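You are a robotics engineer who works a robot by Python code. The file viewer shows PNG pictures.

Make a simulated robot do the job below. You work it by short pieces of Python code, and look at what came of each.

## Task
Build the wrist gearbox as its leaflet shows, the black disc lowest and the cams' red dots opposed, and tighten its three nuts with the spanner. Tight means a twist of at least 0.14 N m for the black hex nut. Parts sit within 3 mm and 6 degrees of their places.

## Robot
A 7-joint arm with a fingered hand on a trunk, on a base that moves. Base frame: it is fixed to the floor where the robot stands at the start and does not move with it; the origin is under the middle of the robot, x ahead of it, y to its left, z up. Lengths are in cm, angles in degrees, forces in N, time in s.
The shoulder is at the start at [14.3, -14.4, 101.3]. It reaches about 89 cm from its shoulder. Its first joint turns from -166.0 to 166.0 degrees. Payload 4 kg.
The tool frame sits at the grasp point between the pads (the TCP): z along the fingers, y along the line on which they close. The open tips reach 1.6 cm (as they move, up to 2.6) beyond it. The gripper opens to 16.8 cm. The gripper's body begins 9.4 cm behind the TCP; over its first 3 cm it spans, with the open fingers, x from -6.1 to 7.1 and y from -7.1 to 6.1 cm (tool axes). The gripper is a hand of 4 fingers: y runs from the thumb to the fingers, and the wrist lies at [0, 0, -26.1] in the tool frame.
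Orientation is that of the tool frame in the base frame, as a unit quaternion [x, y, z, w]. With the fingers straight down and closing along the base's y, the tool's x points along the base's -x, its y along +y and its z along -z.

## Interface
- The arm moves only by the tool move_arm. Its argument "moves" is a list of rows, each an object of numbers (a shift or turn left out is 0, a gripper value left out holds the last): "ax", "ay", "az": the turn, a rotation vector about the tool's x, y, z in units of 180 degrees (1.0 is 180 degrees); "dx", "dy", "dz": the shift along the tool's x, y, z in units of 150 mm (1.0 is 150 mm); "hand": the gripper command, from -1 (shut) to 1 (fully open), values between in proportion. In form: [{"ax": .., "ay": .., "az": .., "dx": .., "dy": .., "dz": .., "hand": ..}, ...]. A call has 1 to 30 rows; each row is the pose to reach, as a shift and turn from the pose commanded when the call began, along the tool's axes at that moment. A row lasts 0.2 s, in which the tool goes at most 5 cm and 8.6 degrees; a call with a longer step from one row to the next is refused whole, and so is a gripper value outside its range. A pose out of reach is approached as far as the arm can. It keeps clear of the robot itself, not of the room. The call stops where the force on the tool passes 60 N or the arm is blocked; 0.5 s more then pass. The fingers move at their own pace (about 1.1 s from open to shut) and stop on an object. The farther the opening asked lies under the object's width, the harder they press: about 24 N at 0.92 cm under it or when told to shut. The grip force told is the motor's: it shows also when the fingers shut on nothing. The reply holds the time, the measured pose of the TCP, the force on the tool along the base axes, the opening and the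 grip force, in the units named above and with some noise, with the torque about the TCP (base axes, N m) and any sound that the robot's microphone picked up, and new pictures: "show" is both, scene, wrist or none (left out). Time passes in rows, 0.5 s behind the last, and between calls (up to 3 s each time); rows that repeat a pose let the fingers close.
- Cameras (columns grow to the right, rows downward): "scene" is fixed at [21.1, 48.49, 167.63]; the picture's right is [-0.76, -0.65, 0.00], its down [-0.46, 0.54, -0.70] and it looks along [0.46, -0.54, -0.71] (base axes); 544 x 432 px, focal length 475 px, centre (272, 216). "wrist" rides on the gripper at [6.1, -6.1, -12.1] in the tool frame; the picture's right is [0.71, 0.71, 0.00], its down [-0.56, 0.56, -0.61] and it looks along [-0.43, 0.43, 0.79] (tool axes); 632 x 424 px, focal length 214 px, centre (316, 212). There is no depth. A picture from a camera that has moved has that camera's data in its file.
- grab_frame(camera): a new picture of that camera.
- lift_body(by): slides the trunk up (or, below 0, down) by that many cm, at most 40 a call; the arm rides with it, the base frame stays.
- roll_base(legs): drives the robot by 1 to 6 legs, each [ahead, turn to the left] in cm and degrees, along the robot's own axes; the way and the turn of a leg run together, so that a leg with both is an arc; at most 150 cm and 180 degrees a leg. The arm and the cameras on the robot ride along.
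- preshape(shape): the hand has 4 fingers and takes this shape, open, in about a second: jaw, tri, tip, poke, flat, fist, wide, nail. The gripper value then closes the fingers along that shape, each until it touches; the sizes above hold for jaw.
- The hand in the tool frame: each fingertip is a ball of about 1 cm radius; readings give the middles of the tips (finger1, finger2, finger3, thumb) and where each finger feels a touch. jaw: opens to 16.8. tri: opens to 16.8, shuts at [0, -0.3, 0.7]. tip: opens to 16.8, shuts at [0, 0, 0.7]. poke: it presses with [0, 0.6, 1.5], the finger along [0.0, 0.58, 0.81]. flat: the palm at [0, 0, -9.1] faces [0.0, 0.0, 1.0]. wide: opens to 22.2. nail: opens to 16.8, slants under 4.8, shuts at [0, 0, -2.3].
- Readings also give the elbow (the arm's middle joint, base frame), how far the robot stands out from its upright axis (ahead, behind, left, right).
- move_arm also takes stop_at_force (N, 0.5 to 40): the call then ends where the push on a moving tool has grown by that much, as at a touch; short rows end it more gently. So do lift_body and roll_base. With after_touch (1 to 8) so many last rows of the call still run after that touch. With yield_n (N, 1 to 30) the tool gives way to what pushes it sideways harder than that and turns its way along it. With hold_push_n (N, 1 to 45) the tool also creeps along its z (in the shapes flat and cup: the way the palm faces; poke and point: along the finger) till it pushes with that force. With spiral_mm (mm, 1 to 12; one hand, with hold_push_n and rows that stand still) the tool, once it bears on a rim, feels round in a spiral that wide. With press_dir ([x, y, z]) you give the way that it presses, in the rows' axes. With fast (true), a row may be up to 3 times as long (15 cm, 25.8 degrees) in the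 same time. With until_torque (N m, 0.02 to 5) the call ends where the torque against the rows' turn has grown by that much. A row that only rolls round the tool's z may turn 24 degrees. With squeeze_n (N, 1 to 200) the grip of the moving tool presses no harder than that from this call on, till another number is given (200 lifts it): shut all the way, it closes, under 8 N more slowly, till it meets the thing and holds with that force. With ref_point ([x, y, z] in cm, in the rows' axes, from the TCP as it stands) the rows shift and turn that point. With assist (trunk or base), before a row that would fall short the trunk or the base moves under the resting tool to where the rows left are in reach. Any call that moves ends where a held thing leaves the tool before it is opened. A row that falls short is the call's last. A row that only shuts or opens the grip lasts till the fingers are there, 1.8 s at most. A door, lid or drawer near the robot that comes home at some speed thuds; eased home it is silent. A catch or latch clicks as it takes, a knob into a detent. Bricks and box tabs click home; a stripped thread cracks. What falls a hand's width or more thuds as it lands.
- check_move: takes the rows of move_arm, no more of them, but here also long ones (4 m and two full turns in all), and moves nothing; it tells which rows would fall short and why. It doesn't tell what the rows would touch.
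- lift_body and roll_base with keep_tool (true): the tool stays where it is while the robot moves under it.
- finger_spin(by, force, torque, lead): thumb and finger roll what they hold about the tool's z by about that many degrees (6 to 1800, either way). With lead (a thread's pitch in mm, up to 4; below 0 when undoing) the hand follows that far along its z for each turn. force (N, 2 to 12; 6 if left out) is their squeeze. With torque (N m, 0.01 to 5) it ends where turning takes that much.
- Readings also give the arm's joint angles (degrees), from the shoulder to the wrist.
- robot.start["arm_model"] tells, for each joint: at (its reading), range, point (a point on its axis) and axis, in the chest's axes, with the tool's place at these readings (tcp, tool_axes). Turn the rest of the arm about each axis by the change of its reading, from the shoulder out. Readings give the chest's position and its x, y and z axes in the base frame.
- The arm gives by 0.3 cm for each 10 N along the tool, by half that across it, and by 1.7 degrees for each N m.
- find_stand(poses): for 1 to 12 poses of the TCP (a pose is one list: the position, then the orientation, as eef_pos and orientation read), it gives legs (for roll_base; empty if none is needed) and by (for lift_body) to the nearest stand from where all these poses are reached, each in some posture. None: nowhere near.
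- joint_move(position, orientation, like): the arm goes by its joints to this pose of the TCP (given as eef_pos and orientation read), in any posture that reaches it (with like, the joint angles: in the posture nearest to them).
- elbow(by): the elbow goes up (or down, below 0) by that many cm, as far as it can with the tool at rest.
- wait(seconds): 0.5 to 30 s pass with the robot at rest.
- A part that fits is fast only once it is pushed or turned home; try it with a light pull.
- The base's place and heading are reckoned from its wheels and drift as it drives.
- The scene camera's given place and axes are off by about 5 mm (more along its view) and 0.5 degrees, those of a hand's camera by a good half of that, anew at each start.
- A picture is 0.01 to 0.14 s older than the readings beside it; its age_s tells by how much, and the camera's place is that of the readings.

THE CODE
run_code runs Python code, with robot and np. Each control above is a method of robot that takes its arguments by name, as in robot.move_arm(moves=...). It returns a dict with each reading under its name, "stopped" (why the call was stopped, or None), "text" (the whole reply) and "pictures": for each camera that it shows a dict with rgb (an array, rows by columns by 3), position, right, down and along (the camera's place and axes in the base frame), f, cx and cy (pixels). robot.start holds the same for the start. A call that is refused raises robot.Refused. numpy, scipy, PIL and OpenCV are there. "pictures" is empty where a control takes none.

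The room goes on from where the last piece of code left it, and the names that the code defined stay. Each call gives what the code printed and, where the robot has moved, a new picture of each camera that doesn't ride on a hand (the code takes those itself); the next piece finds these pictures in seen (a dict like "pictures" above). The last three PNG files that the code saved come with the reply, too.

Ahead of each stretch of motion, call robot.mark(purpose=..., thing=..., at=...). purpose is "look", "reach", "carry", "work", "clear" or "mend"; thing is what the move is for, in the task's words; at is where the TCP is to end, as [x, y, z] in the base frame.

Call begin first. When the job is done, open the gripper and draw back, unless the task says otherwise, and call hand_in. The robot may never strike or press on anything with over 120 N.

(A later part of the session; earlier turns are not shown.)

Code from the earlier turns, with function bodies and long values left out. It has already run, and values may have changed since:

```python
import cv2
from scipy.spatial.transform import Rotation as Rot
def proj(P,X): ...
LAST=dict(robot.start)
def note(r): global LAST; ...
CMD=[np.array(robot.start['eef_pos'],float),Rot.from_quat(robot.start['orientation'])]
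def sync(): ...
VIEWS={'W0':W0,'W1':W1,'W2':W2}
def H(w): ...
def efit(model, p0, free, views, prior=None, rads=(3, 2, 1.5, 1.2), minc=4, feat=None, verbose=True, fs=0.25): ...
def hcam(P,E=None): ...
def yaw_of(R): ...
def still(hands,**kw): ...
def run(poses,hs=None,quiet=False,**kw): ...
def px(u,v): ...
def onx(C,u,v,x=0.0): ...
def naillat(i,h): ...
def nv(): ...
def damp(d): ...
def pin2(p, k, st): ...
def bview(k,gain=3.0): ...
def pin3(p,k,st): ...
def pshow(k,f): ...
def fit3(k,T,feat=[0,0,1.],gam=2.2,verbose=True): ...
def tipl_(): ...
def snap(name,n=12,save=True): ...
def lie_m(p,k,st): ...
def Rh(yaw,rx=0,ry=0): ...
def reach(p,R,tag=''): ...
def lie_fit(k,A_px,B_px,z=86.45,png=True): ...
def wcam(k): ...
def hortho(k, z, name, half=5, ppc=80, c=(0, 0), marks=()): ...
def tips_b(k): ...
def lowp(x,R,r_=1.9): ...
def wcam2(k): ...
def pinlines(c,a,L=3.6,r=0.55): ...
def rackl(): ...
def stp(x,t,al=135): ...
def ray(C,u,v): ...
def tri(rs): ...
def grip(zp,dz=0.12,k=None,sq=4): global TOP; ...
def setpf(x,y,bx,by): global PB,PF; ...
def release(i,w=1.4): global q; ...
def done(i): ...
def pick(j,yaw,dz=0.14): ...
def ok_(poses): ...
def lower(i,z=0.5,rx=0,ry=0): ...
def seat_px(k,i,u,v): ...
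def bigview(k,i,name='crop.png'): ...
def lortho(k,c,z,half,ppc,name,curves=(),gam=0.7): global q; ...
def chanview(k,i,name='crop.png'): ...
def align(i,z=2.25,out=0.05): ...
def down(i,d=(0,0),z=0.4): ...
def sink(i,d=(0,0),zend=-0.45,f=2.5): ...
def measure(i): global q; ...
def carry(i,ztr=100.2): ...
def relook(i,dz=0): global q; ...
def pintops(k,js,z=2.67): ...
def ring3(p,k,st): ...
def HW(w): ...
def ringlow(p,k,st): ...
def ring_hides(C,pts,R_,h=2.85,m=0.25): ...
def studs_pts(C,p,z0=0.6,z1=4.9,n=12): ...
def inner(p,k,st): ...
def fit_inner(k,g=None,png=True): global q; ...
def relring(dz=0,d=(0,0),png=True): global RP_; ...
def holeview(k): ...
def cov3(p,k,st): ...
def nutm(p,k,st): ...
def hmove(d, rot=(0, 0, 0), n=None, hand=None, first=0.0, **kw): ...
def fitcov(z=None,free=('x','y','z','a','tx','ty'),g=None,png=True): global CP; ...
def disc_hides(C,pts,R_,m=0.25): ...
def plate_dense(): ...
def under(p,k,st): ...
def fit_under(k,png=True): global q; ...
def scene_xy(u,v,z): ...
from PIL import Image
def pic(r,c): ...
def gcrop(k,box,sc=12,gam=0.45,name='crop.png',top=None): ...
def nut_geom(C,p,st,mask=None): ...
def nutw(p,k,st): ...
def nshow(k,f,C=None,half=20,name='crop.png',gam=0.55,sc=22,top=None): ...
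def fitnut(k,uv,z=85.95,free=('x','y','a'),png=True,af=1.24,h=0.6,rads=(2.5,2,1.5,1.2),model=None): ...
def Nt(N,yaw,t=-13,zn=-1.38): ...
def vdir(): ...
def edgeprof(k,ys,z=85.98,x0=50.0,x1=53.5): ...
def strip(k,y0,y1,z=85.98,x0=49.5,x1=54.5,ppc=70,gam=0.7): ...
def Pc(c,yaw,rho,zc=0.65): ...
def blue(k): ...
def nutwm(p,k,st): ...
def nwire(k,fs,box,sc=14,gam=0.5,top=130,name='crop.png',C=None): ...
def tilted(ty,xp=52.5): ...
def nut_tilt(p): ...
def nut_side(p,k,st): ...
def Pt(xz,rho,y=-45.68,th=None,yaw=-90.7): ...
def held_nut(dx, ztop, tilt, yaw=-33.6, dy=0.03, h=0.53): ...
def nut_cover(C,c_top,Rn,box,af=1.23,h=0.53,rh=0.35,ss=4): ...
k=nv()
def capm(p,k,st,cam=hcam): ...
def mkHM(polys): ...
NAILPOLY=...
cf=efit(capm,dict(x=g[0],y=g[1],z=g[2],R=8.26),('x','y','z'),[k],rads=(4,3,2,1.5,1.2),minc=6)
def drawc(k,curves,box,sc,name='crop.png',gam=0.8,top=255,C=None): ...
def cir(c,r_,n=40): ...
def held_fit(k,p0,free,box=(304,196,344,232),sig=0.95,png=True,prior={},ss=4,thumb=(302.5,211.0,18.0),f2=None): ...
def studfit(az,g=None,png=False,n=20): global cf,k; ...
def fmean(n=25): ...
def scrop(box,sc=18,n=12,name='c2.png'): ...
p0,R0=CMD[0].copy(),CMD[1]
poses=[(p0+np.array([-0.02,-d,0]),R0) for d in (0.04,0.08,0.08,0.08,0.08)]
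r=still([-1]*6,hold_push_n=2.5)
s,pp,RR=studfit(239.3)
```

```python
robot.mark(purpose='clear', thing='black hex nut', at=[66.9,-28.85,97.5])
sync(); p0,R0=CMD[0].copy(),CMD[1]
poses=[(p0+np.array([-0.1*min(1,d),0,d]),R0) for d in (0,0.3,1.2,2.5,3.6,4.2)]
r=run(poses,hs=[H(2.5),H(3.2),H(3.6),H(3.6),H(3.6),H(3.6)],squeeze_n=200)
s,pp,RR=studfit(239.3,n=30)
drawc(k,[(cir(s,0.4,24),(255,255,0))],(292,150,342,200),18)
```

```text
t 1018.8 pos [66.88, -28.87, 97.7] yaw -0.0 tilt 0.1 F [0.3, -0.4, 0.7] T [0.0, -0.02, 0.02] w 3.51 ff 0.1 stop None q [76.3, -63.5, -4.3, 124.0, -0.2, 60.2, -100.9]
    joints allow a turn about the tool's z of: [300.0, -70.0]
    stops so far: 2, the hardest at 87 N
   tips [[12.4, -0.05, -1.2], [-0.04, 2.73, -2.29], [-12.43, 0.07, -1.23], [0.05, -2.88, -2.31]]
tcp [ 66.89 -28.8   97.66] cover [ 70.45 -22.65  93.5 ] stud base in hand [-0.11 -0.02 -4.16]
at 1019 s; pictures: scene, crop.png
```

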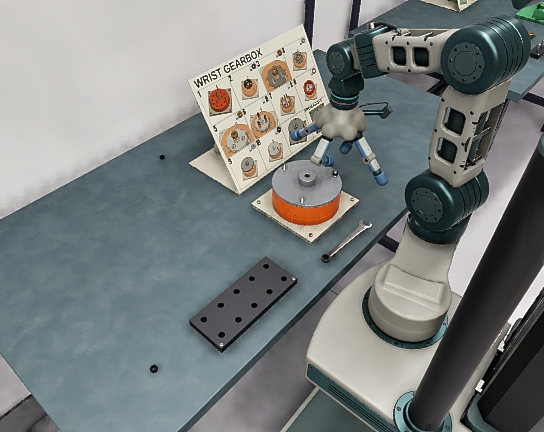

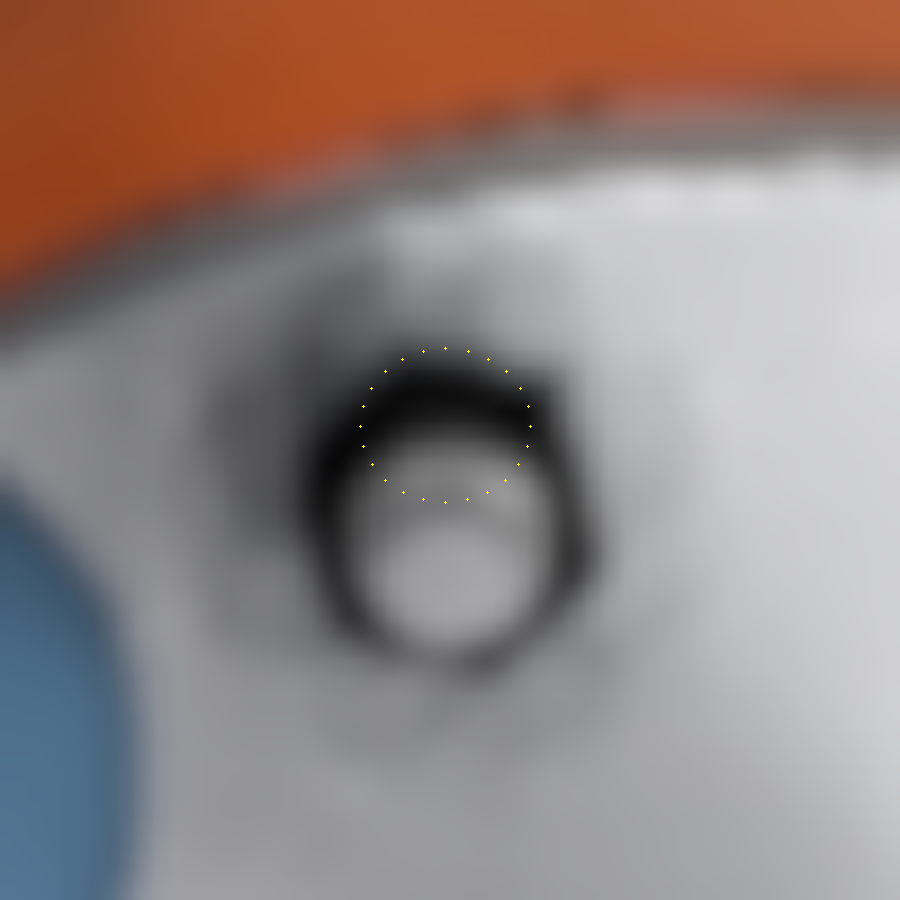

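```python
def nuth(p,k,st): return nut_geom(hcam(VIEWS[k]),p,st)
def nut_on(s,k,a0s=(-20,0,20),z0=0.6,png=True):
    best=None
    for a0 in a0s:
        try: f=efit(nuth,dict(x=s[0],y=s[1],z=s[2]+z0,a=a0,af=1.22,h=0.53),('x','y','z','a'),[k],rads=(3,2,1.5,1.2),minc=3,prior=None,verbose=False)
        except Exception as e: continue
        # slide along the line of sight onto the stud's axis
        C=hcam(VIEWS[k]); c=np.array([f['x'],f['y'],f['z']+0.265]); d=c-C['position']; t=((s[:2]-C['position'][:2])@d[:2])/(d[:2]@d[:2]); c2=C['position']+t*d
        g=dict(f); g.update(x=c2[0],y=c2[1],z=c2[2]-0.265)
        g=efit(nuth,g,('a',),[k],rads=(1.5,1.2),minc=3,verbose=True)
        print('  height %.2f  side off %.2f  a %.1f'%(g['z']-s[2],np.hypot(g['x']-s[0],g['y']-s[1]),g['a']))
        best=g
    if png: nshow(k,best,C=hcam(VIEWS[k]),gam=0.9)
    return best
g=nut_on(s,k)
C=hcam(VIEWS[k])
for hh in (1.3,1.45,1.6): print(hh, proj(C,np.array([s+[0,0,hh]])))
print((292+450/18-0.5,150+578/18-0.5))
```

```text
a=-1.849(1.968) | n [30] rms 0.30
  height 0.62  side off 0.02  a -1.8
a=-0.708(1.992) | n [30] rms 0.29
  height 0.62  side off 0.01  a -0.7
a=4.059(2.172) | n [28] rms 0.33
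  height 0.41  side off 0.01  a 4.1
1.3 [[316.31 180.9 ]]
1.45 [[316.31 181.85]]
1.6 [[316.32 182.81]]
(316.5, 181.61111111111111)
at 1019 s; pictures: crop.png
```

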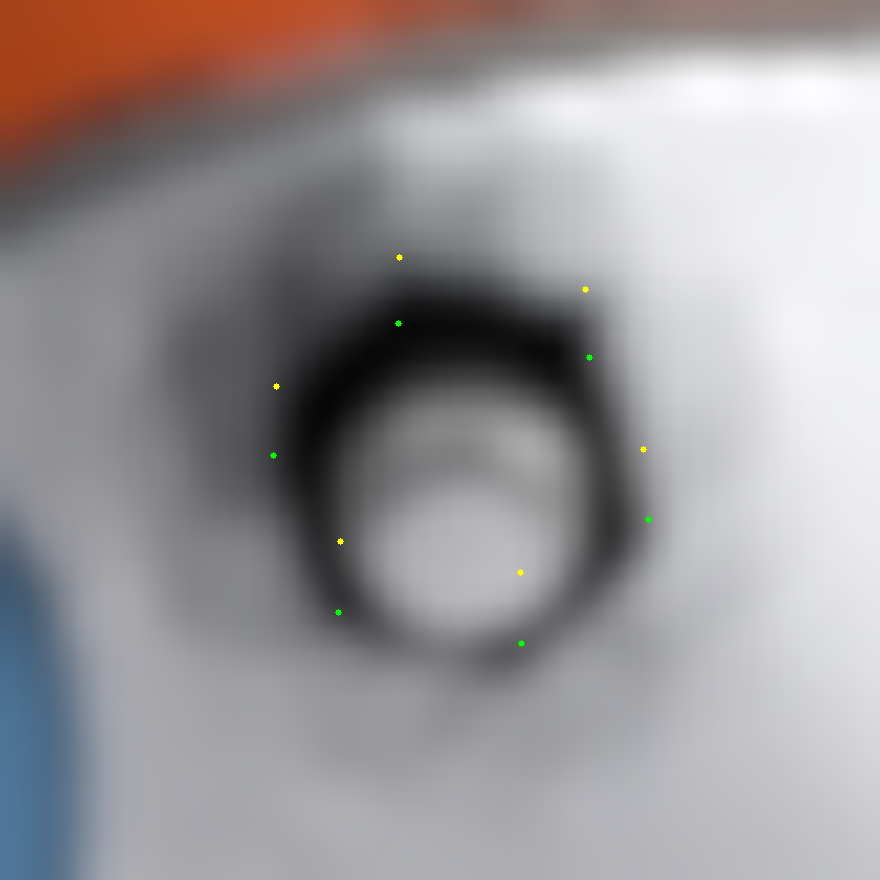

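```python
robot.mark(purpose='reach', thing='black hex nut', at=[66.85,-28.85,95.45])
r=robot.preshape(shape='wide'); note(r)
p0,R0=CMD[0].copy(),CMD[1]; print(p0)
poses=[(p0+np.array([-0.1*s_,-0.02*s_,-1.6*s_]),R0) for s_ in (0,0,0,0.05,0.15,0.35,0.6,0.85,1,1)]
r=run(poses,hs=[HW(2.6)]*len(poses))
k=nv(); snap(k,n=20,save=False); P=VIEWS[k]
Image.fromarray(np.uint8(P['rgb'].clip(0,255))).resize((1264,848),Image.LANCZOS).save('w.png')
```

```text
[ 66.92 -28.86  97.88]
t 1024.7 pos [66.82, -28.88, 96.07] yaw 0.1 tilt 0.1 F [-0.1, 0.0, 0.1] T [0.0, 0.0, 0.0] w 2.49 ff 0.0 stop None q [76.5, -63.6, -2.9, 125.9, -0.2, 56.9, -101.1]
    joints allow a turn about the tool's z of: [300.0, -70.0]
    stops so far: 2, the hardest at 87 N
   tips [[2.21, 0.01, 0.67], [0.06, 2.26, 0.66], [-2.3, -0.01, 0.74], [-0.08, -2.18, 0.73]]
at 1025 s; pictures: scene, w.png
```

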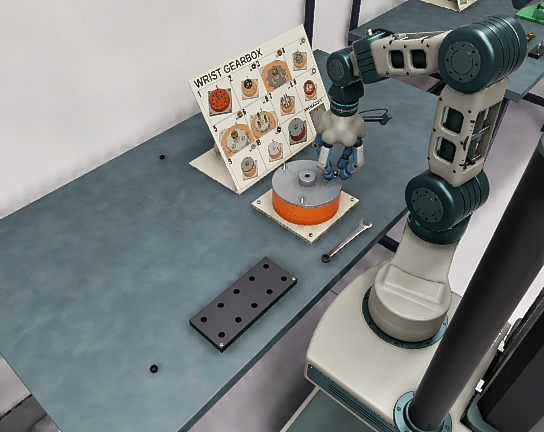

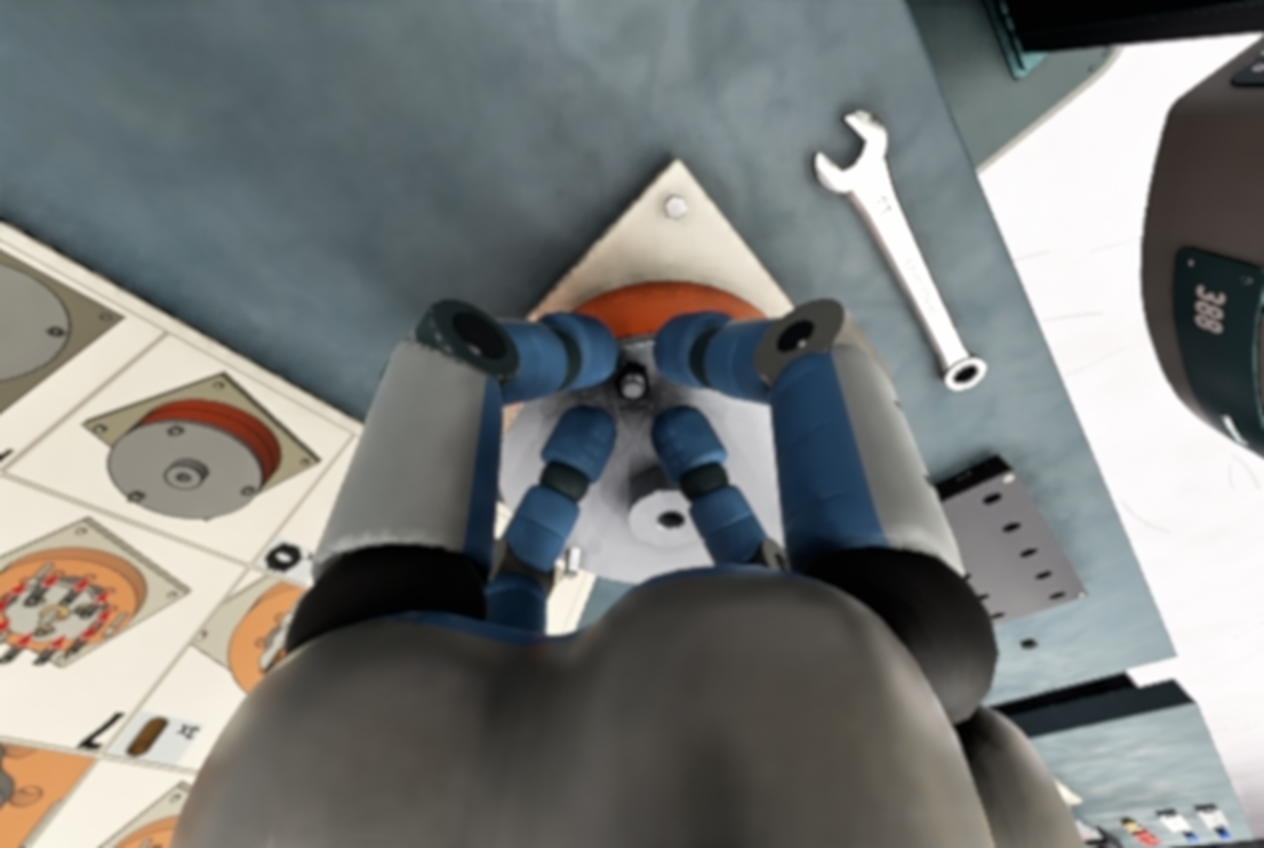

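```python
WIDEPOLY=[[(400,345),(440,295),(520,318),(590,308),(620,350),(600,395),(500,385),(495,610),(290,640),(315,570)],
 [(652,350),(680,308),(770,315),(820,295),(850,320),(965,570),(1000,640),(800,580),(770,400),(670,385)],
 [(545,430),(580,402),(618,420),(600,480),(545,640),(480,620),(505,530)],
 [(650,420),(680,402),(720,430),(790,575),(715,570),(670,480)],
 [(200,848),(290,640),(480,612),(580,630),(650,578),(800,572),(1000,640),(1090,848)]]
HMW=mkHM(WIDEPOLY); HMN=mkHM(NAILPOLY); HM=HMW
s,pp,RR=studfit(239.3,n=30)
drawc(k,[(cir(s,0.4,24),(255,255,0)),(cir(s+[0,0,1.5],0.4,24),(255,0,0)),(cir(np.array([cf['x'],cf['y'],cf['z']]),8.26,400),(0,255,0))],(292,160,342,210),18)
g=nut_on(s,k,a0s=(0,),png=False)
```

```text
tcp [ 66.83 -28.86  96.08] cover [ 70.39 -22.62  93.62] stud base in hand [-0.11  0.08 -2.46]
a=-0.019(2.105) | n [25] rms 0.25
  height 0.47  side off 0.16  a -0.0
at 1025 s; pictures: crop.png
```

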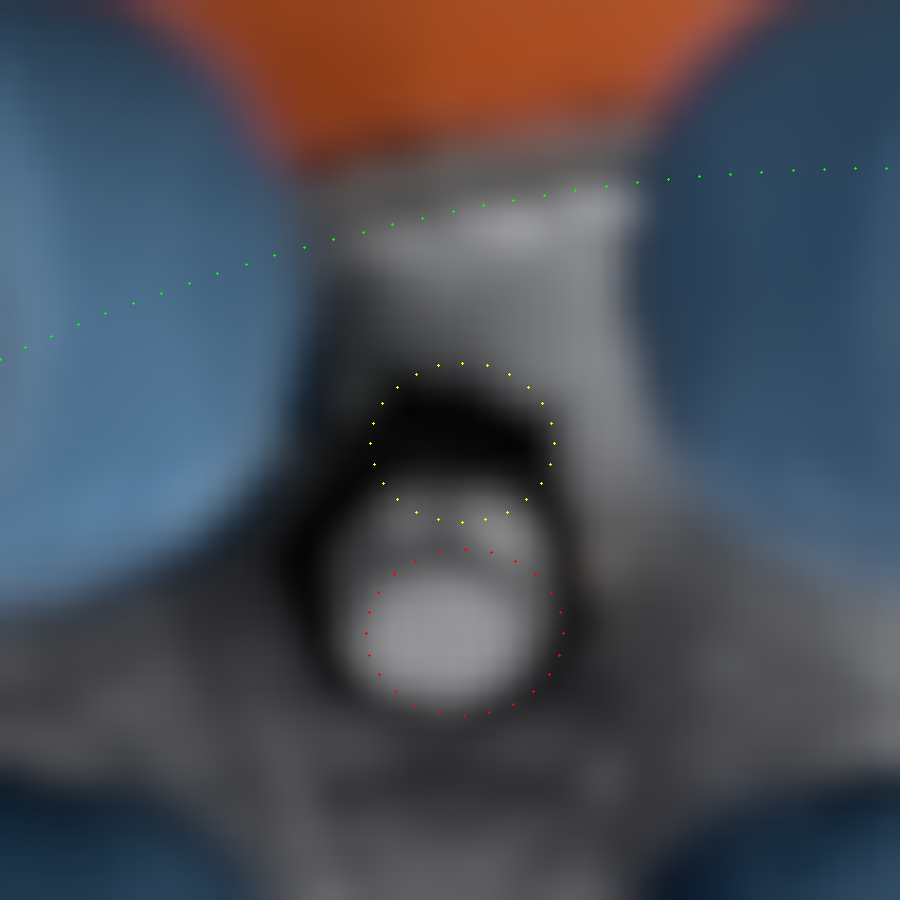

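```python
p0,R0=CMD[0].copy(),CMD[1]
r=run([(p0+[-0.02,0,-d],R0) for d in (0.25,0.5,0.6)],hs=[HW(2.0)]*3)
robot.mark(purpose='work', thing='black hex nut', at=[66.8,-28.87,95.45])
r=robot.finger_spin(by=360,force=4,torque=0.06); note(r); print(r['text'])
```

```text
t 1025.8 pos [66.73, -28.9, 95.46] yaw 0.1 tilt 0.2 F [-0.7, -1.2, 1.1] T [-0.02, 0.01, 0.01] w 2.13 ff 6.1 stop None q [76.5, -63.7, -2.5, 126.8, -0.2, 55.7, -101.0]
    touch: [[0.77, -0.07, 0.73], [0.09, 0.51, 0.61], [-0.86, -0.08, 0.63], [-0.05, -0.77, 0.77]]
    joints allow a turn about the tool's z of: [300.0, -70.0]
    stops so far: 2, the hardest at 87 N
   tips [[1.25, 0.03, 0.44], [-0.08, 1.23, 0.18], [-1.49, -0.02, 0.4], [-0.04, -1.49, 0.41]]
t: 1045.0
eef_pos: [66.75, -28.81, 95.58]
orientation: [1.0, -0.003, -0.001, -0.004]
ft_force: [0.7, -0.4, 0.6]
mean force: [-0.15, -0.05, 0.55]
ft_torque: [0.0, 0.01, 0.01]
grip_width: 2.84
finger_force: 0.0
shape: wide
fingertips: [[2.4, -0.05, 0.75], [-0.05, 2.45, 0.69], [-2.42, 0.01, 0.64], [-0.04, -2.4, 0.73]]
joint angles: [41.9, -10.9, -15.7, 139.4, -0.5, 56.6, 61.3]
elbow: [44.22, -16.24, 134.75]
trunk travel left (down, up): [-56.8, 2.2]
robot x, y, heading: [28.71, -7.7, 1.8]
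stands out: [46.0, 26.3, 26.7, 29.6]
chest position: [28.76, -7.49, 108.37]
chest axes: [[0.9996, 0.0299, 0.0], [-0.0299, 0.9996, 0.0], [0.0, 0.0, 1.0]]
stops so far: 2, the hardest at 87 N
fingers rolled: 360.0
strokes: 3
at 1045 s; pictures: scene
```

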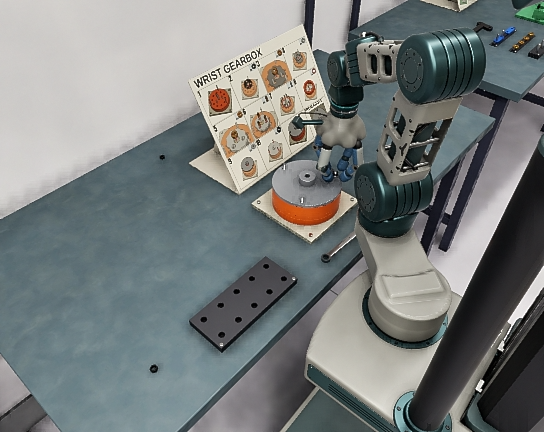

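```python
sync()
s,pp,RR=studfit(239.3,n=30)
drawc(k,[(cir(s,0.4,24),(255,255,0)),(cir(s+[0,0,1.5],0.4,24),(255,0,0)),(cir(np.array([cf['x'],cf['y'],cf['z']]),8.26,400),(0,255,0))],(292,165,342,215),18)
P=VIEWS[k]; Image.fromarray(np.uint8(P['rgb'].clip(0,255))).resize((1264,848),Image.LANCZOS).save('w.png')
g=nut_on(s,k,a0s=(-20,0,20),z0=0.4,png=False)
```

```text
tcp [ 66.77 -28.72  95.61] cover [ 70.48 -22.8   93.5 ] stud base in hand [-0.05  0.26 -2.11]
a=-2.075(1.937) | n [28] rms 0.28
  height 0.58  side off 0.01  a -2.1
a=-0.649(1.923) | n [29] rms 0.28
  height 0.60  side off 0.00  a -0.6
a=2.393(2.080) | n [28] rms 0.28
  height 0.64  side off 0.02  a 2.4
at 1045 s; pictures: crop.png, w.png
```

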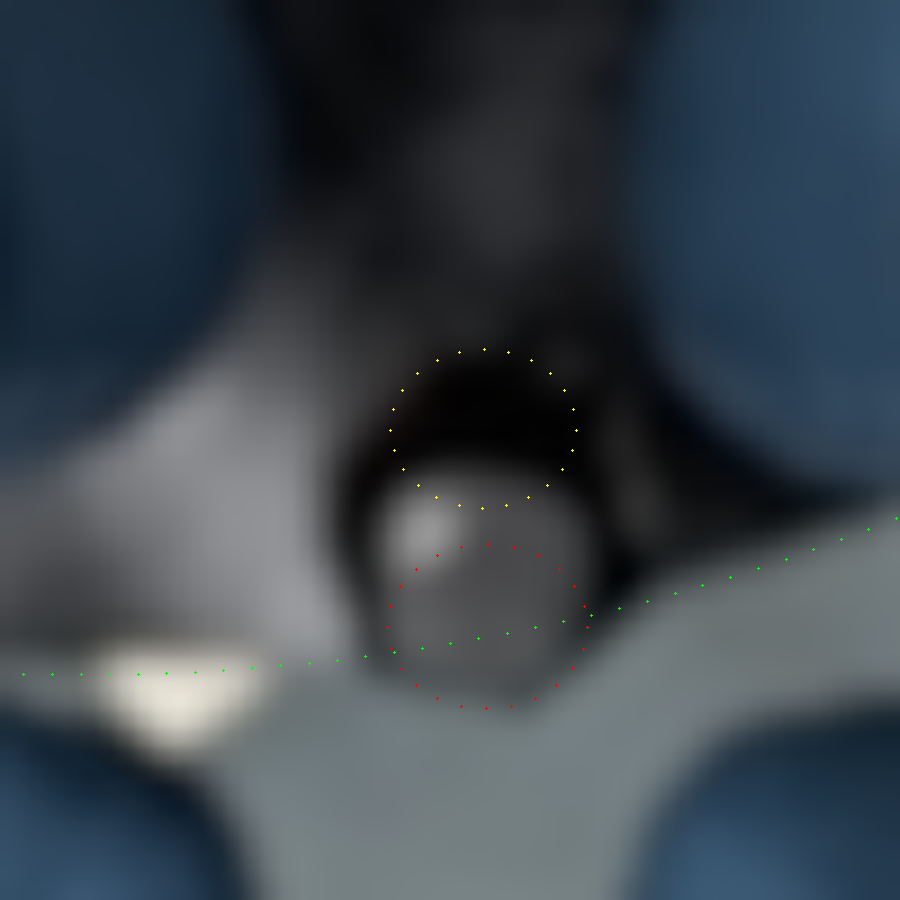

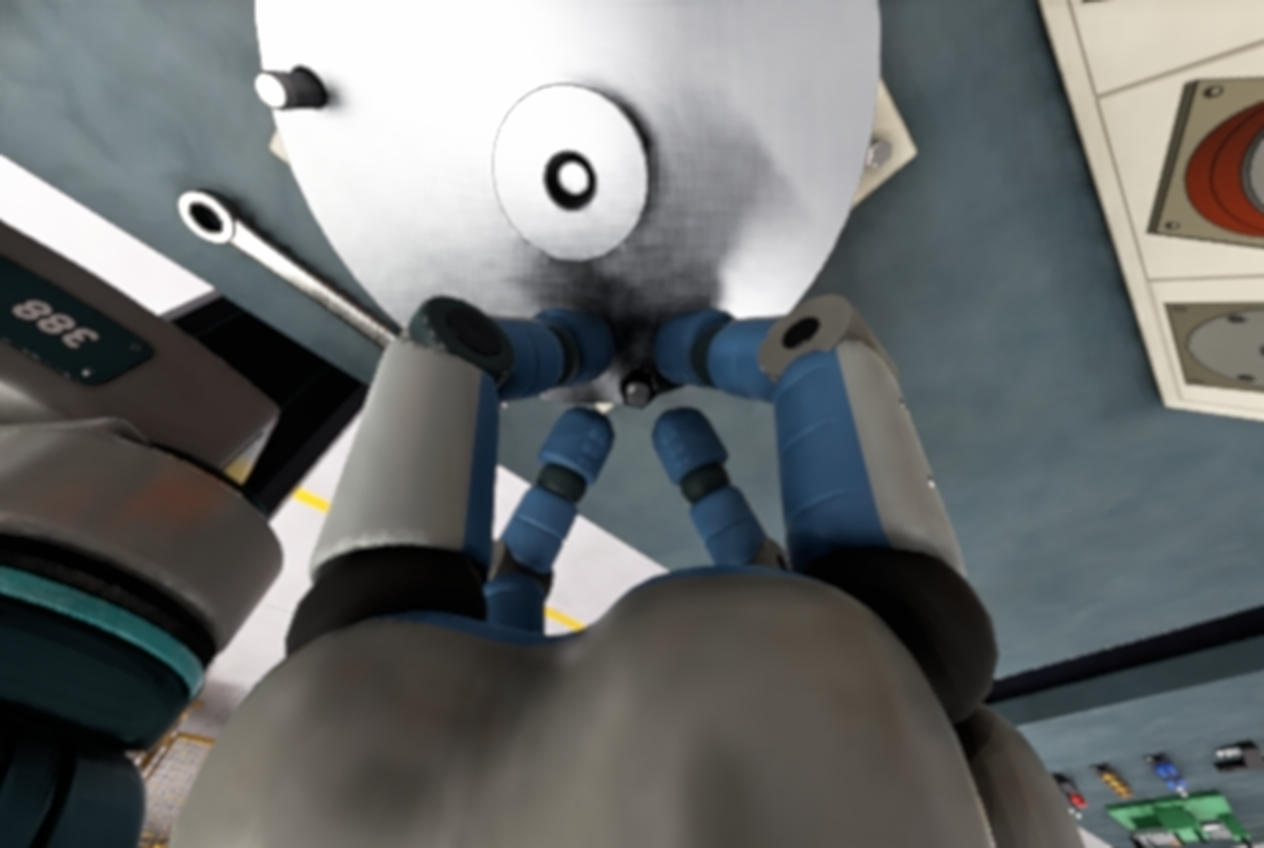

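```python
def roll_rows(total,hand,step=23.5,shift=(0,0,0),ease=True):
    n=int(np.ceil(abs(total)/step))+(1 if ease else 0)
    w=np.ones(n)
    if ease: w[0]=w[-1]=0.5
    cum=np.cumsum(w)/w.sum()
    # shift: base-frame cm, applied over the first rows
    sh=CMD[1].inv().apply(np.array(shift,float))/15
    return [dict(az=float(total*c/180),dx=float(sh[0]*min(1,(i+1)/4)),dy=float(sh[1]*min(1,(i+1)/4)),dz=float(sh[2]*min(1,(i+1)/4)),hand=hand) for i,c in enumerate(cum)]
rows=roll_rows(-220,HW(2.9))
print(robot.check_move(moves=rows)['text'][:400])
print(robot.check_move(moves=[dict(az=-110/180,hand=0),dict(az=-179/180,hand=0)])['text'][:300])
print(robot.check_move(moves=roll_rows(110,HW(2.9)))['text'][:400])
```

```text
every row is in reach
fingertips at the last pose, as now bent (base frame): [[65.0, -30.3, 95.0], [65.3, -27.0, 95.0], [68.6, -27.3, 95.0], [68.3, -30.6, 95.0]]
every row is in reach
fingertips at the last pose, as now bent (base frame): [[64.4, -28.7, 95.0], [66.9, -26.4, 95.0], [69.2, -28.9, 95.0], [66.7, -31.2, 95.0]]
every row is in reach
fingertips at the last pose, as now bent (base frame): [[66.0, -31.1, 95.0], [64.5, -28.0, 95.0], [67.6, -26.5, 95.0], [69.0, -29.6, 95.0]]
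at 1045 s; pictures: scene
```

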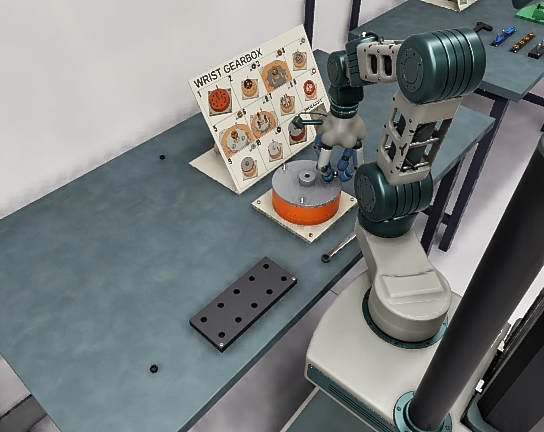

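```python
def mv(rows,**kw):
    r=robot.move_arm(moves=rows,**kw); note(r); return r
def stroke(total,shift=(0,0,0),sq=3,tq=0.05,push=None,step=23.5):
    sh=CMD[1].inv().apply(np.array(shift,float))/15; S=dict(dx=float(sh[0]),dy=float(sh[1]),dz=float(sh[2]))
    r=mv([dict(S,hand=HW(2.9)),dict(S,hand=-1),dict(S,hand=-1)],squeeze_n=sq) if np.any(shift) else mv([dict(hand=-1)]*2,squeeze_n=sq)
    print('grip z',r['eef_pos'][2],'w',r['grip_width'],'ff',r['finger_force'],'F',r['ft_force'],'tips',r['fingertips'],'touch',r.get('touch'))
    kw=dict(until_torque=tq) if tq else {}
    if push: kw['hold_push_n']=push
    r=mv(roll_rows(total,-1,step=step),**kw)
    print('turned: yaw %.0f'%yaw_of(Rot.from_quat(r['orientation'])),'z',r['eef_pos'],'w',r['grip_width'],'F',r['ft_force'],'T',r['ft_torque'],'j7',r['joint angles'][-1] if 'joint angles' in r else '','touch',r.get('touch'),r['stopped'])
    sync(); return r
print([x for x in LAST.keys()])
r=stroke(90,shift=(0.03,-0.17,-0.2))
r=mv([dict(hand=HW(2.9))],squeeze_n=200); sync()
s,pp,RR=studfit(239.3,n=30)
drawc(k,[(cir(s,0.4,24),(255,255,0)),(cir(s+[0,0,1.5],0.4,24),(255,0,0)),(cir(np.array([cf['x'],cf['y'],cf['z']]),8.26,400),(0,255,0))],(292,165,342,215),18,gam=0.6)
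g=nut_on(s,k,a0s=(-20,0,20),z0=0.4,png=False)
```

```text
['stopped', 'text', 't', 'eef_pos', 'orientation', 'ft_force', 'mean force', 'ft_torque', 'grip_width', 'finger_force', 'shape', 'fingertips', 'joint angles', 'elbow', 'trunk travel left (down, up)', 'robot x, y, heading', 'stands out', 'chest position', 'chest axes', 'stops so far', 'fingers rolled', 'strokes', 'pictures']
grip z 95.48 w 0.96 ff 3.2 F [0.4, 0.4, 0.4] tips [[1.49, -0.02, 0.61], [-0.02, 1.38, 0.73], [-1.49, -0.04, 0.64], [-0.05, -1.44, 0.69]] touch [[0.72, -0.05, 0.91], [0.02, 0.6, 0.73], [-0.78, 0.02, 0.92], [-0.01, -0.66, 0.88]]
turned: yaw 90 z [66.75, -28.96, 95.45] w 1.01 F [0.0, 0.8, 1.9] T [0.01, -0.04, 0.02] j7 140.0 touch [[0.69, -0.09, 0.96], [-0.11, 0.66, 0.84], [-0.79, 0.1, 0.89], [0.14, -0.71, 0.82]] None
tcp [ 66.81 -28.91  95.42] cover [ 70.39 -22.63  93.53] stud base in hand [ 0.1   0.08 -1.89]
a=-0.666(1.834) | n [27] rms 0.25
  height 0.51  side off 0.09  a -0.7
a=-0.481(1.851) | n [27] rms 0.25
  height 0.51  side off 0.09  a -0.5
a=-0.429(1.852) | n [27] rms 0.25
  height 0.51  side off 0.09  a -0.4
at 1049 s; pictures: scene, crop.png
```

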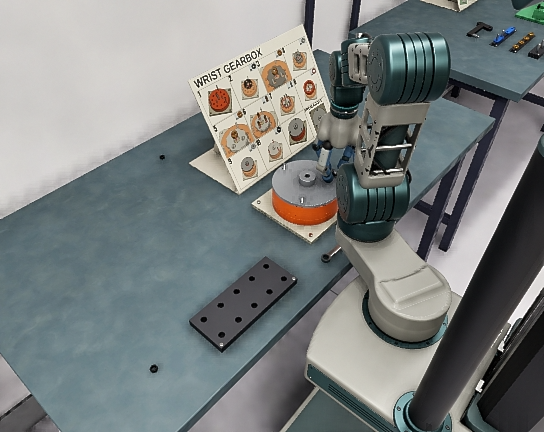

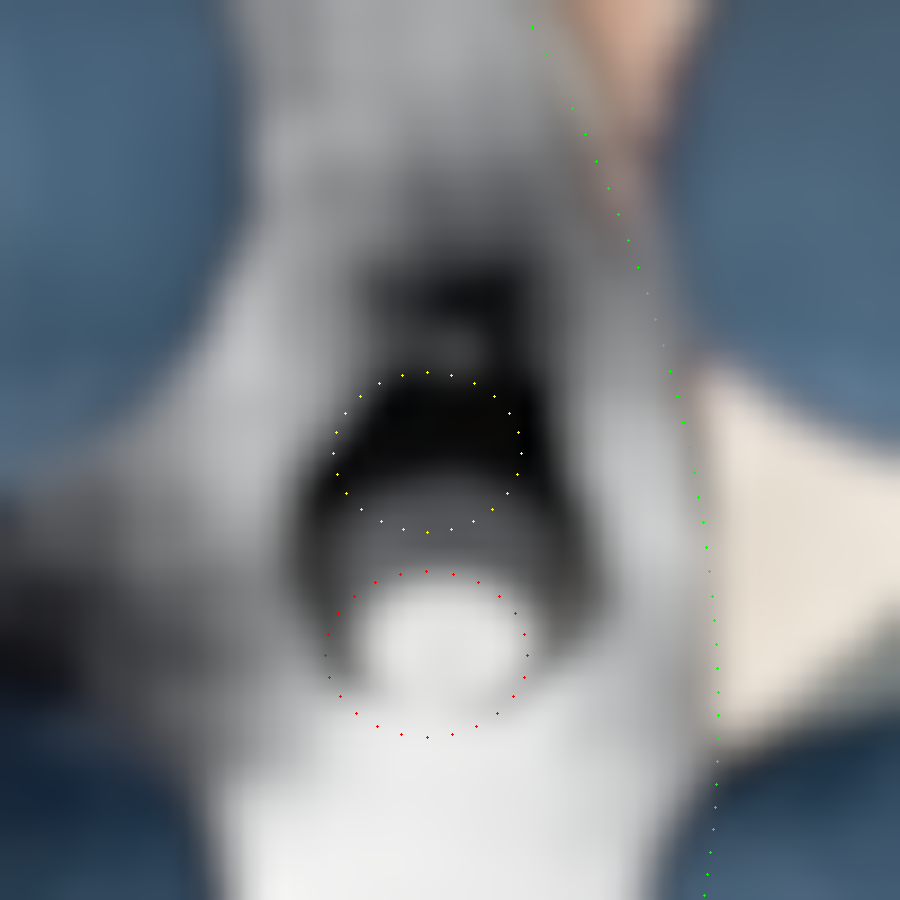

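```python
def back(total,shift=(0,0,0)):
    r=mv(roll_rows(-total,HW(2.9)),squeeze_n=200); sync(); return r
r=back(310); print(r['eef_pos'],r['joint angles'],r['ft_force'],r['stopped'])
r=stroke(320,shift=np.array([66.78,-28.85,95.38])-CMD[0])
```

```text
[66.83, -28.94, 95.48] [69.6, -54.3, -5.2, 129.8, -0.2, 55.8, -143.5] [0.0, 0.1, -0.1] None
grip z 95.59 w 0.79 ff 3.0 F [1.2, 0.9, 5.1] tips [[1.65, 0.0, 0.86], [-0.01, 1.53, 0.72], [-1.51, 0.04, 0.67], [0.03, -1.49, 0.75]] touch [[0.79, 0.13, 0.91], [0.04, 1.07, 1.42], [-1.23, -0.15, 1.39], [-0.15, -0.87, 1.16]]
turned: yaw -3 z [66.59, -29.29, 95.59] w 0.97 F [-2.3, -4.0, 2.0] T [-0.05, 0.02, 0.05] j7 -101.7 touch [[1.91, 0.56, 1.93], [-0.16, 0.91, 0.81], [-0.78, 0.21, 0.75], [-0.2, -0.41, 0.79]] stopped in row 4: the torque grew by the amount asked; the commanded pose is now the measured one
at 1055 s; pictures: scene
```

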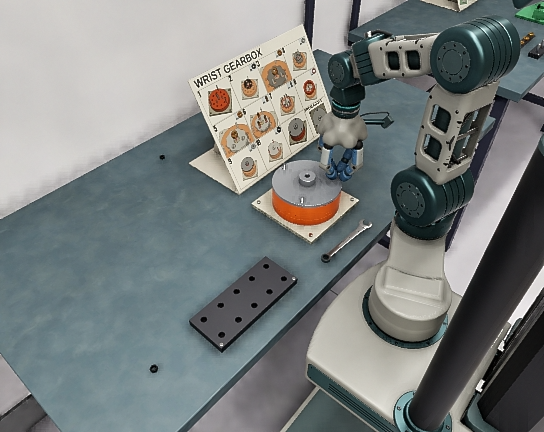

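```python
robot.mark(purpose='mend', thing='black hex nut', at=[66.8,-28.87,95.6])
p0,R0=CMD[0].copy(),CMD[1]
pT=np.array([66.78,-28.87,95.7])
r=run([(p0+[0,0,0.1],R0),(p0*0.5+pT*0.5+[0,0,0.1],R0),(pT,R0)],hs=[HW(2.9)]*3,squeeze_n=200)
s,pp,RR=studfit(239.3,n=30)
drawc(k,[(cir(s,0.4,24),(255,255,0)),(cir(s+[0,0,1.5],0.4,24),(255,0,0)),(cir(np.array([cf['x'],cf['y'],cf['z']]),8.26,400),(0,255,0))],(292,165,342,215),18,gam=0.6)
g=nut_on(s,k,a0s=(-20,0,20),z0=0.4,png=False)
```

```text
t 1056.0 pos [66.85, -28.67, 95.7] yaw -3.6 tilt 0.2 F [0.1, -0.5, 0.3] T [-0.01, 0.01, 0.0] w 3.01 ff 0.1 stop None q [66.4, -50.4, -7.7, 132.0, -0.3, 55.6, -100.5]
    joints allow a turn about the tool's z of: [310.0, -70.0]
    stops so far: 2, the hardest at 87 N
   tips [[2.49, -0.06, 0.63], [-0.03, 2.42, 0.67], [-2.56, 0.03, 0.58], [0.0, -2.28, 0.61]]
tcp [ 66.85 -28.64  95.64] cover [ 70.42 -22.59  93.56] stud base in hand [-0.09 -0.12 -2.08]
a=7.141(2.736) | n [25] rms 0.34
  height 0.44  side off 0.14  a 7.1
a=6.940(2.540) | n [26] rms 0.34
  height 0.44  side off 0.13  a 6.9
a=6.812(2.710) | n [25] rms 0.33
  height 0.45  side off 0.14  a 6.8
at 1056 s; pictures: scene, crop.png
```

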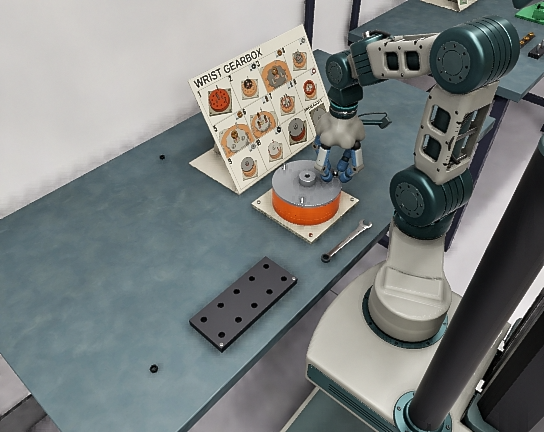

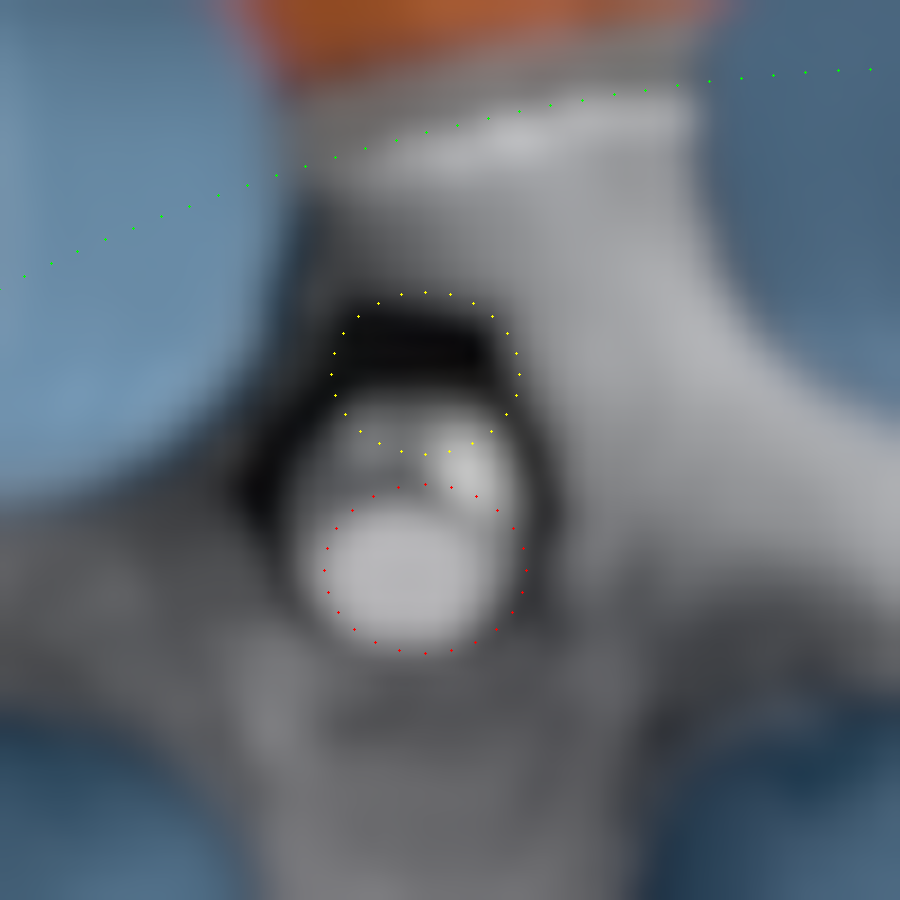

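```python
robot.mark(purpose='work', thing='black hex nut', at=[66.8,-28.87,95.55])
r=stroke(280,shift=(0,-0.13,-0.08),push=1.5,tq=0.06)
r=mv([dict(hand=HW(2.9))],squeeze_n=200); sync()
def nlook(az=239.3,z0=0.3):
    global s,pp,RR,g
    s,pp,RR=studfit(az,n=30)
    drawc(k,[(cir(s,0.4,24),(255,255,0)),(cir(s+[0,0,1.5],0.4,24),(255,0,0)),(cir(np.array([cf['x'],cf['y'],cf['z']]),8.26,400),(0,255,0))],(292,165,342,215),18,gam=0.6)
    g=nut_on(s,k,a0s=(-20,10),z0=z0,png=False)
nlook()
```

```text
grip z 95.69 w 1.03 ff 2.7 F [-0.3, -0.3, 1.3] tips [[1.49, -0.01, 0.6], [-0.03, 1.31, 0.6], [-1.48, 0.0, 0.55], [0.02, -1.51, 0.71]] touch [[0.69, -0.07, 0.99], [-0.17, 0.53, 0.85], [-0.64, 0.03, 0.89], [0.11, -0.75, 0.87]]
turned: yaw 76 z [66.7, -28.92, 95.74] w 0.97 F [0.4, -2.5, 3.3] T [-0.01, -0.01, 0.03] j7 149.8 touch [[0.77, -0.04, 1.0], [-0.04, 0.68, 0.97], [-0.57, 0.14, 0.96], [0.06, -0.7, 1.02]] None
tcp [ 66.89 -28.77  95.58] cover [ 70.4  -22.65  93.65] stud base in hand [-0.09  0.14 -1.93]
a=-0.799(2.142) | n [26] rms 0.31
  height 0.35  side off 0.07  a -0.8
a=2.185(2.058) | n [28] rms 0.29
  height 0.28  side off 0.07  a 2.2
at 1062 s; pictures: scene, crop.png
```

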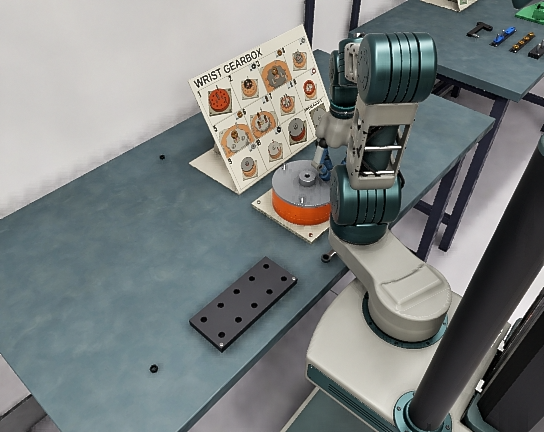

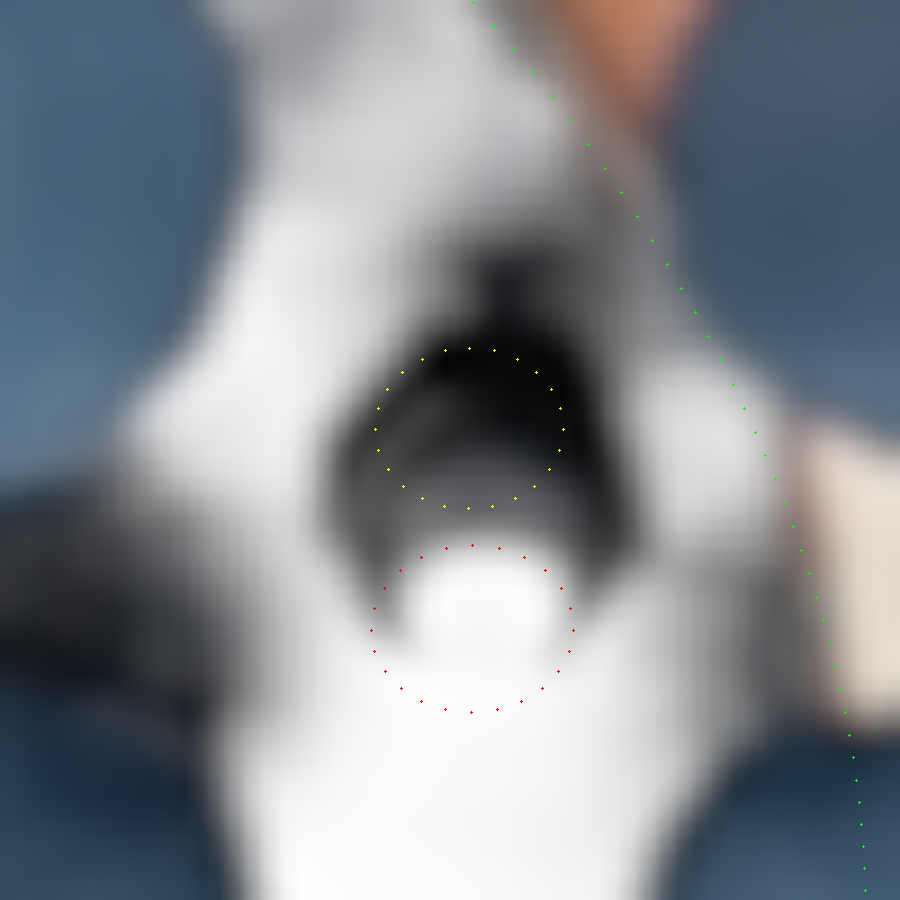

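```python
for i in range(2):
    r=back(320); pm=np.array(r['eef_pos']); print('back',pm,r['joint angles'][-1],r['ft_force'],r['stopped'])
    d=np.array([66.8,-28.87,95.6])-pm; d=np.where(np.abs(d)>0.08,d*0.7,0)
    r=stroke(320,shift=d,push=1.5,tq=0.06)
    stp_=r['stopped']
    r=mv([dict(hand=HW(2.9))],squeeze_n=200); sync()
    nlook(z0=0.2)
    if stp_: break
```

```text
back [ 66.78 -28.8   95.65] -140.5 [-0.4, 0.3, 0.3] None
grip z 95.57 w 1.02 ff 2.7 F [-0.9, 0.1, 0.8] tips [[1.53, 0.01, 0.71], [-0.05, 1.28, 0.67], [-1.28, 0.03, 0.71], [0.03, -1.47, 0.65]] touch [[0.8, -0.13, 1.03], [0.07, 0.51, 1.07], [-0.53, -0.11, 0.97], [-0.12, -0.85, 0.99]]
turned: yaw 76 z [66.72, -28.82, 95.85] w 1.01 F [-0.8, -2.8, 1.4] T [-0.05, -0.01, -0.03] j7 146.8 touch [[0.52, -0.11, 0.82], [-0.03, 0.43, 0.88], None, [-0.14, -0.51, 0.71]] None
tcp [ 66.8  -28.74  95.82] cover [ 70.34 -22.63  93.57] stud base in hand [-0.09  0.11 -2.25]
a=-31.532(2.153) | n [28] rms 0.27
  height 0.19  side off 0.06  a -31.5
a=28.704(2.136) | n [28] rms 0.27
  height 0.20  side off 0.05  a 28.7
back [ 66.87 -28.85  95.73] -142.0 [-0.1, 0.2, 0.3] None
grip z 95.7 w 0.64 ff 2.6 F [1.1, -0.9, 2.8] tips [[1.26, 0.01, 0.6], [-0.09, 1.24, 0.58], [-1.07, 0.02, 0.61], [-0.1, -1.1, 0.66]] touch [[0.69, -0.02, 0.98], [0.03, 0.46, 0.81], [-0.56, 0.09, 1.06], [0.11, -0.63, 1.04]]
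turned: yaw 76 z [67.0, -28.84, 96.02] w 0.64 F [0.3, -0.4, 2.8] T [0.01, -0.02, 0.0] j7 145.4 touch [[0.5, 0.11, 0.92], [0.1, 0.51, 0.87], [-0.15, 0.08, 0.97], [0.08, -0.36, 0.92]] None
tcp [ 66.9  -28.77  95.93] cover [ 70.35 -22.62  93.57] stud base in hand [-0.06  0.2  -2.36]
a=-37.115(2.416) | n [28] rms 0.28
  height 0.21  side off 0.04  a -37.1
a=22.977(2.407) | n [28] rms 0.27
  height 0.20  side off 0.04  a 23.0
at 1082 s; pictures: scene, crop.png
```

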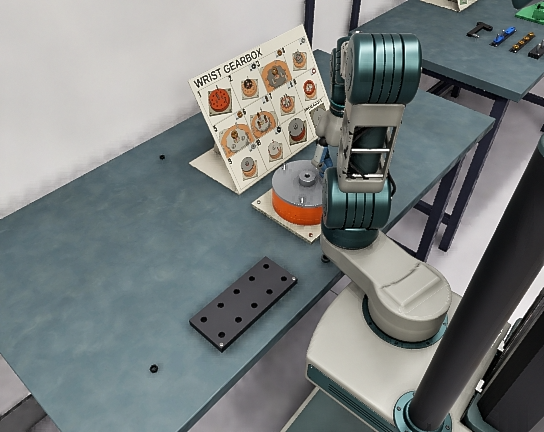

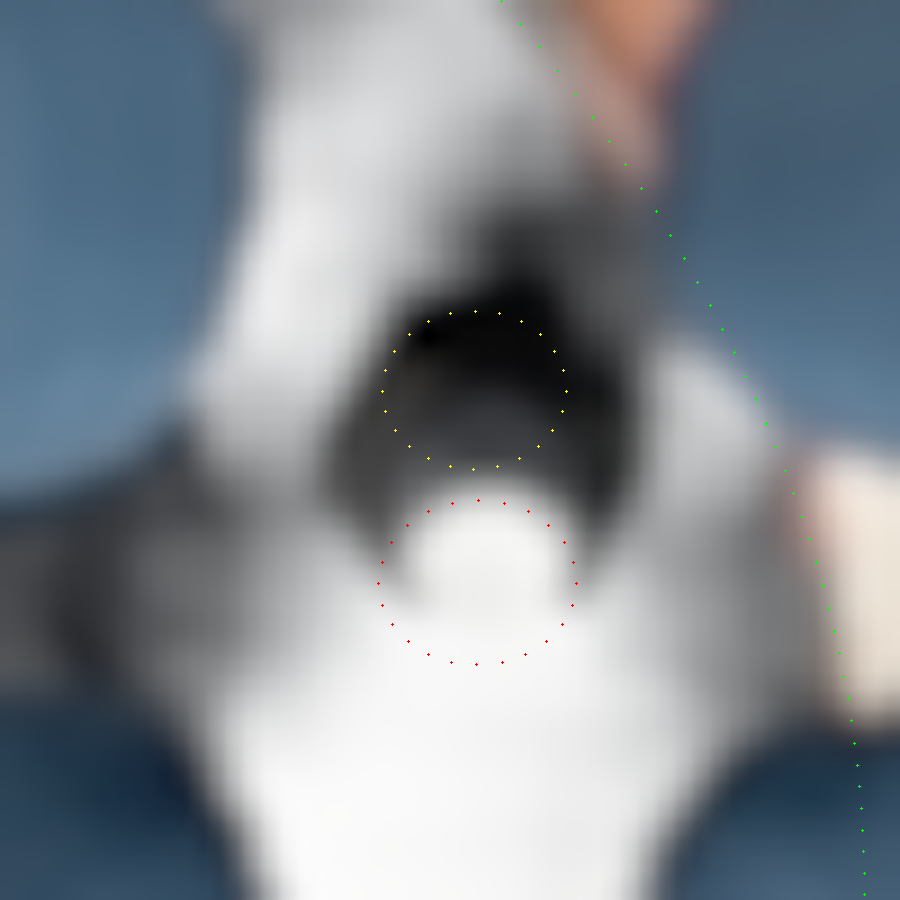

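```python
r=back(320); print('back',r['eef_pos'])
s,pp,RR=studfit(239.3,n=20)
d=RR@np.array([s[0]+0.04,s[1]-0.04,s[2]+1.95]); print(d)
r=stroke(320,shift=d*[0.7,0.7,1],tq=0.08,sq=4)
r=mv([dict(hand=HW(2.9))],squeeze_n=200); sync()
nlook(z0=0.1)
```

```text
back [66.78, -28.77, 95.9]
tcp [ 66.84 -28.7   95.94] cover [ 70.45 -22.56  93.61] stud base in hand [-0.05 -0.01 -2.33]
[ 0.02 -0.04 -0.38]
grip z 95.67 w 0.69 ff 4.0 F [0.9, -2.2, 2.7] tips [[1.57, 0.04, 0.62], [-0.02, 1.43, 0.58], [-1.32, -0.01, 0.57], [0.03, -1.11, 0.71]] touch [[0.72, 0.03, 1.09], [-0.03, 0.72, 1.11], [-0.56, -0.2, 1.02], [0.0, -0.63, 1.04]]
turned: yaw 77 z [66.9, -28.81, 95.67] w 0.7 F [2.5, 0.3, 4.8] T [-0.01, 0.01, 0.01] j7 144.7 touch [[0.75, 0.01, 1.11], [0.13, 0.51, 0.66], [-0.23, -0.05, 0.63], [0.05, -0.41, 0.85]] None
tcp [ 66.96 -28.77  95.65] cover [ 70.42 -22.64  93.57] stud base in hand [-0.09  0.18 -2.08]
a=-11.764(1.449) | n [27] rms 0.26
  height 0.13  side off 0.05  a -11.8
a=-11.790(1.450) | n [27] rms 0.26
  height 0.14  side off 0.05  a -11.8
at 1092 s; pictures: scene, crop.png
```

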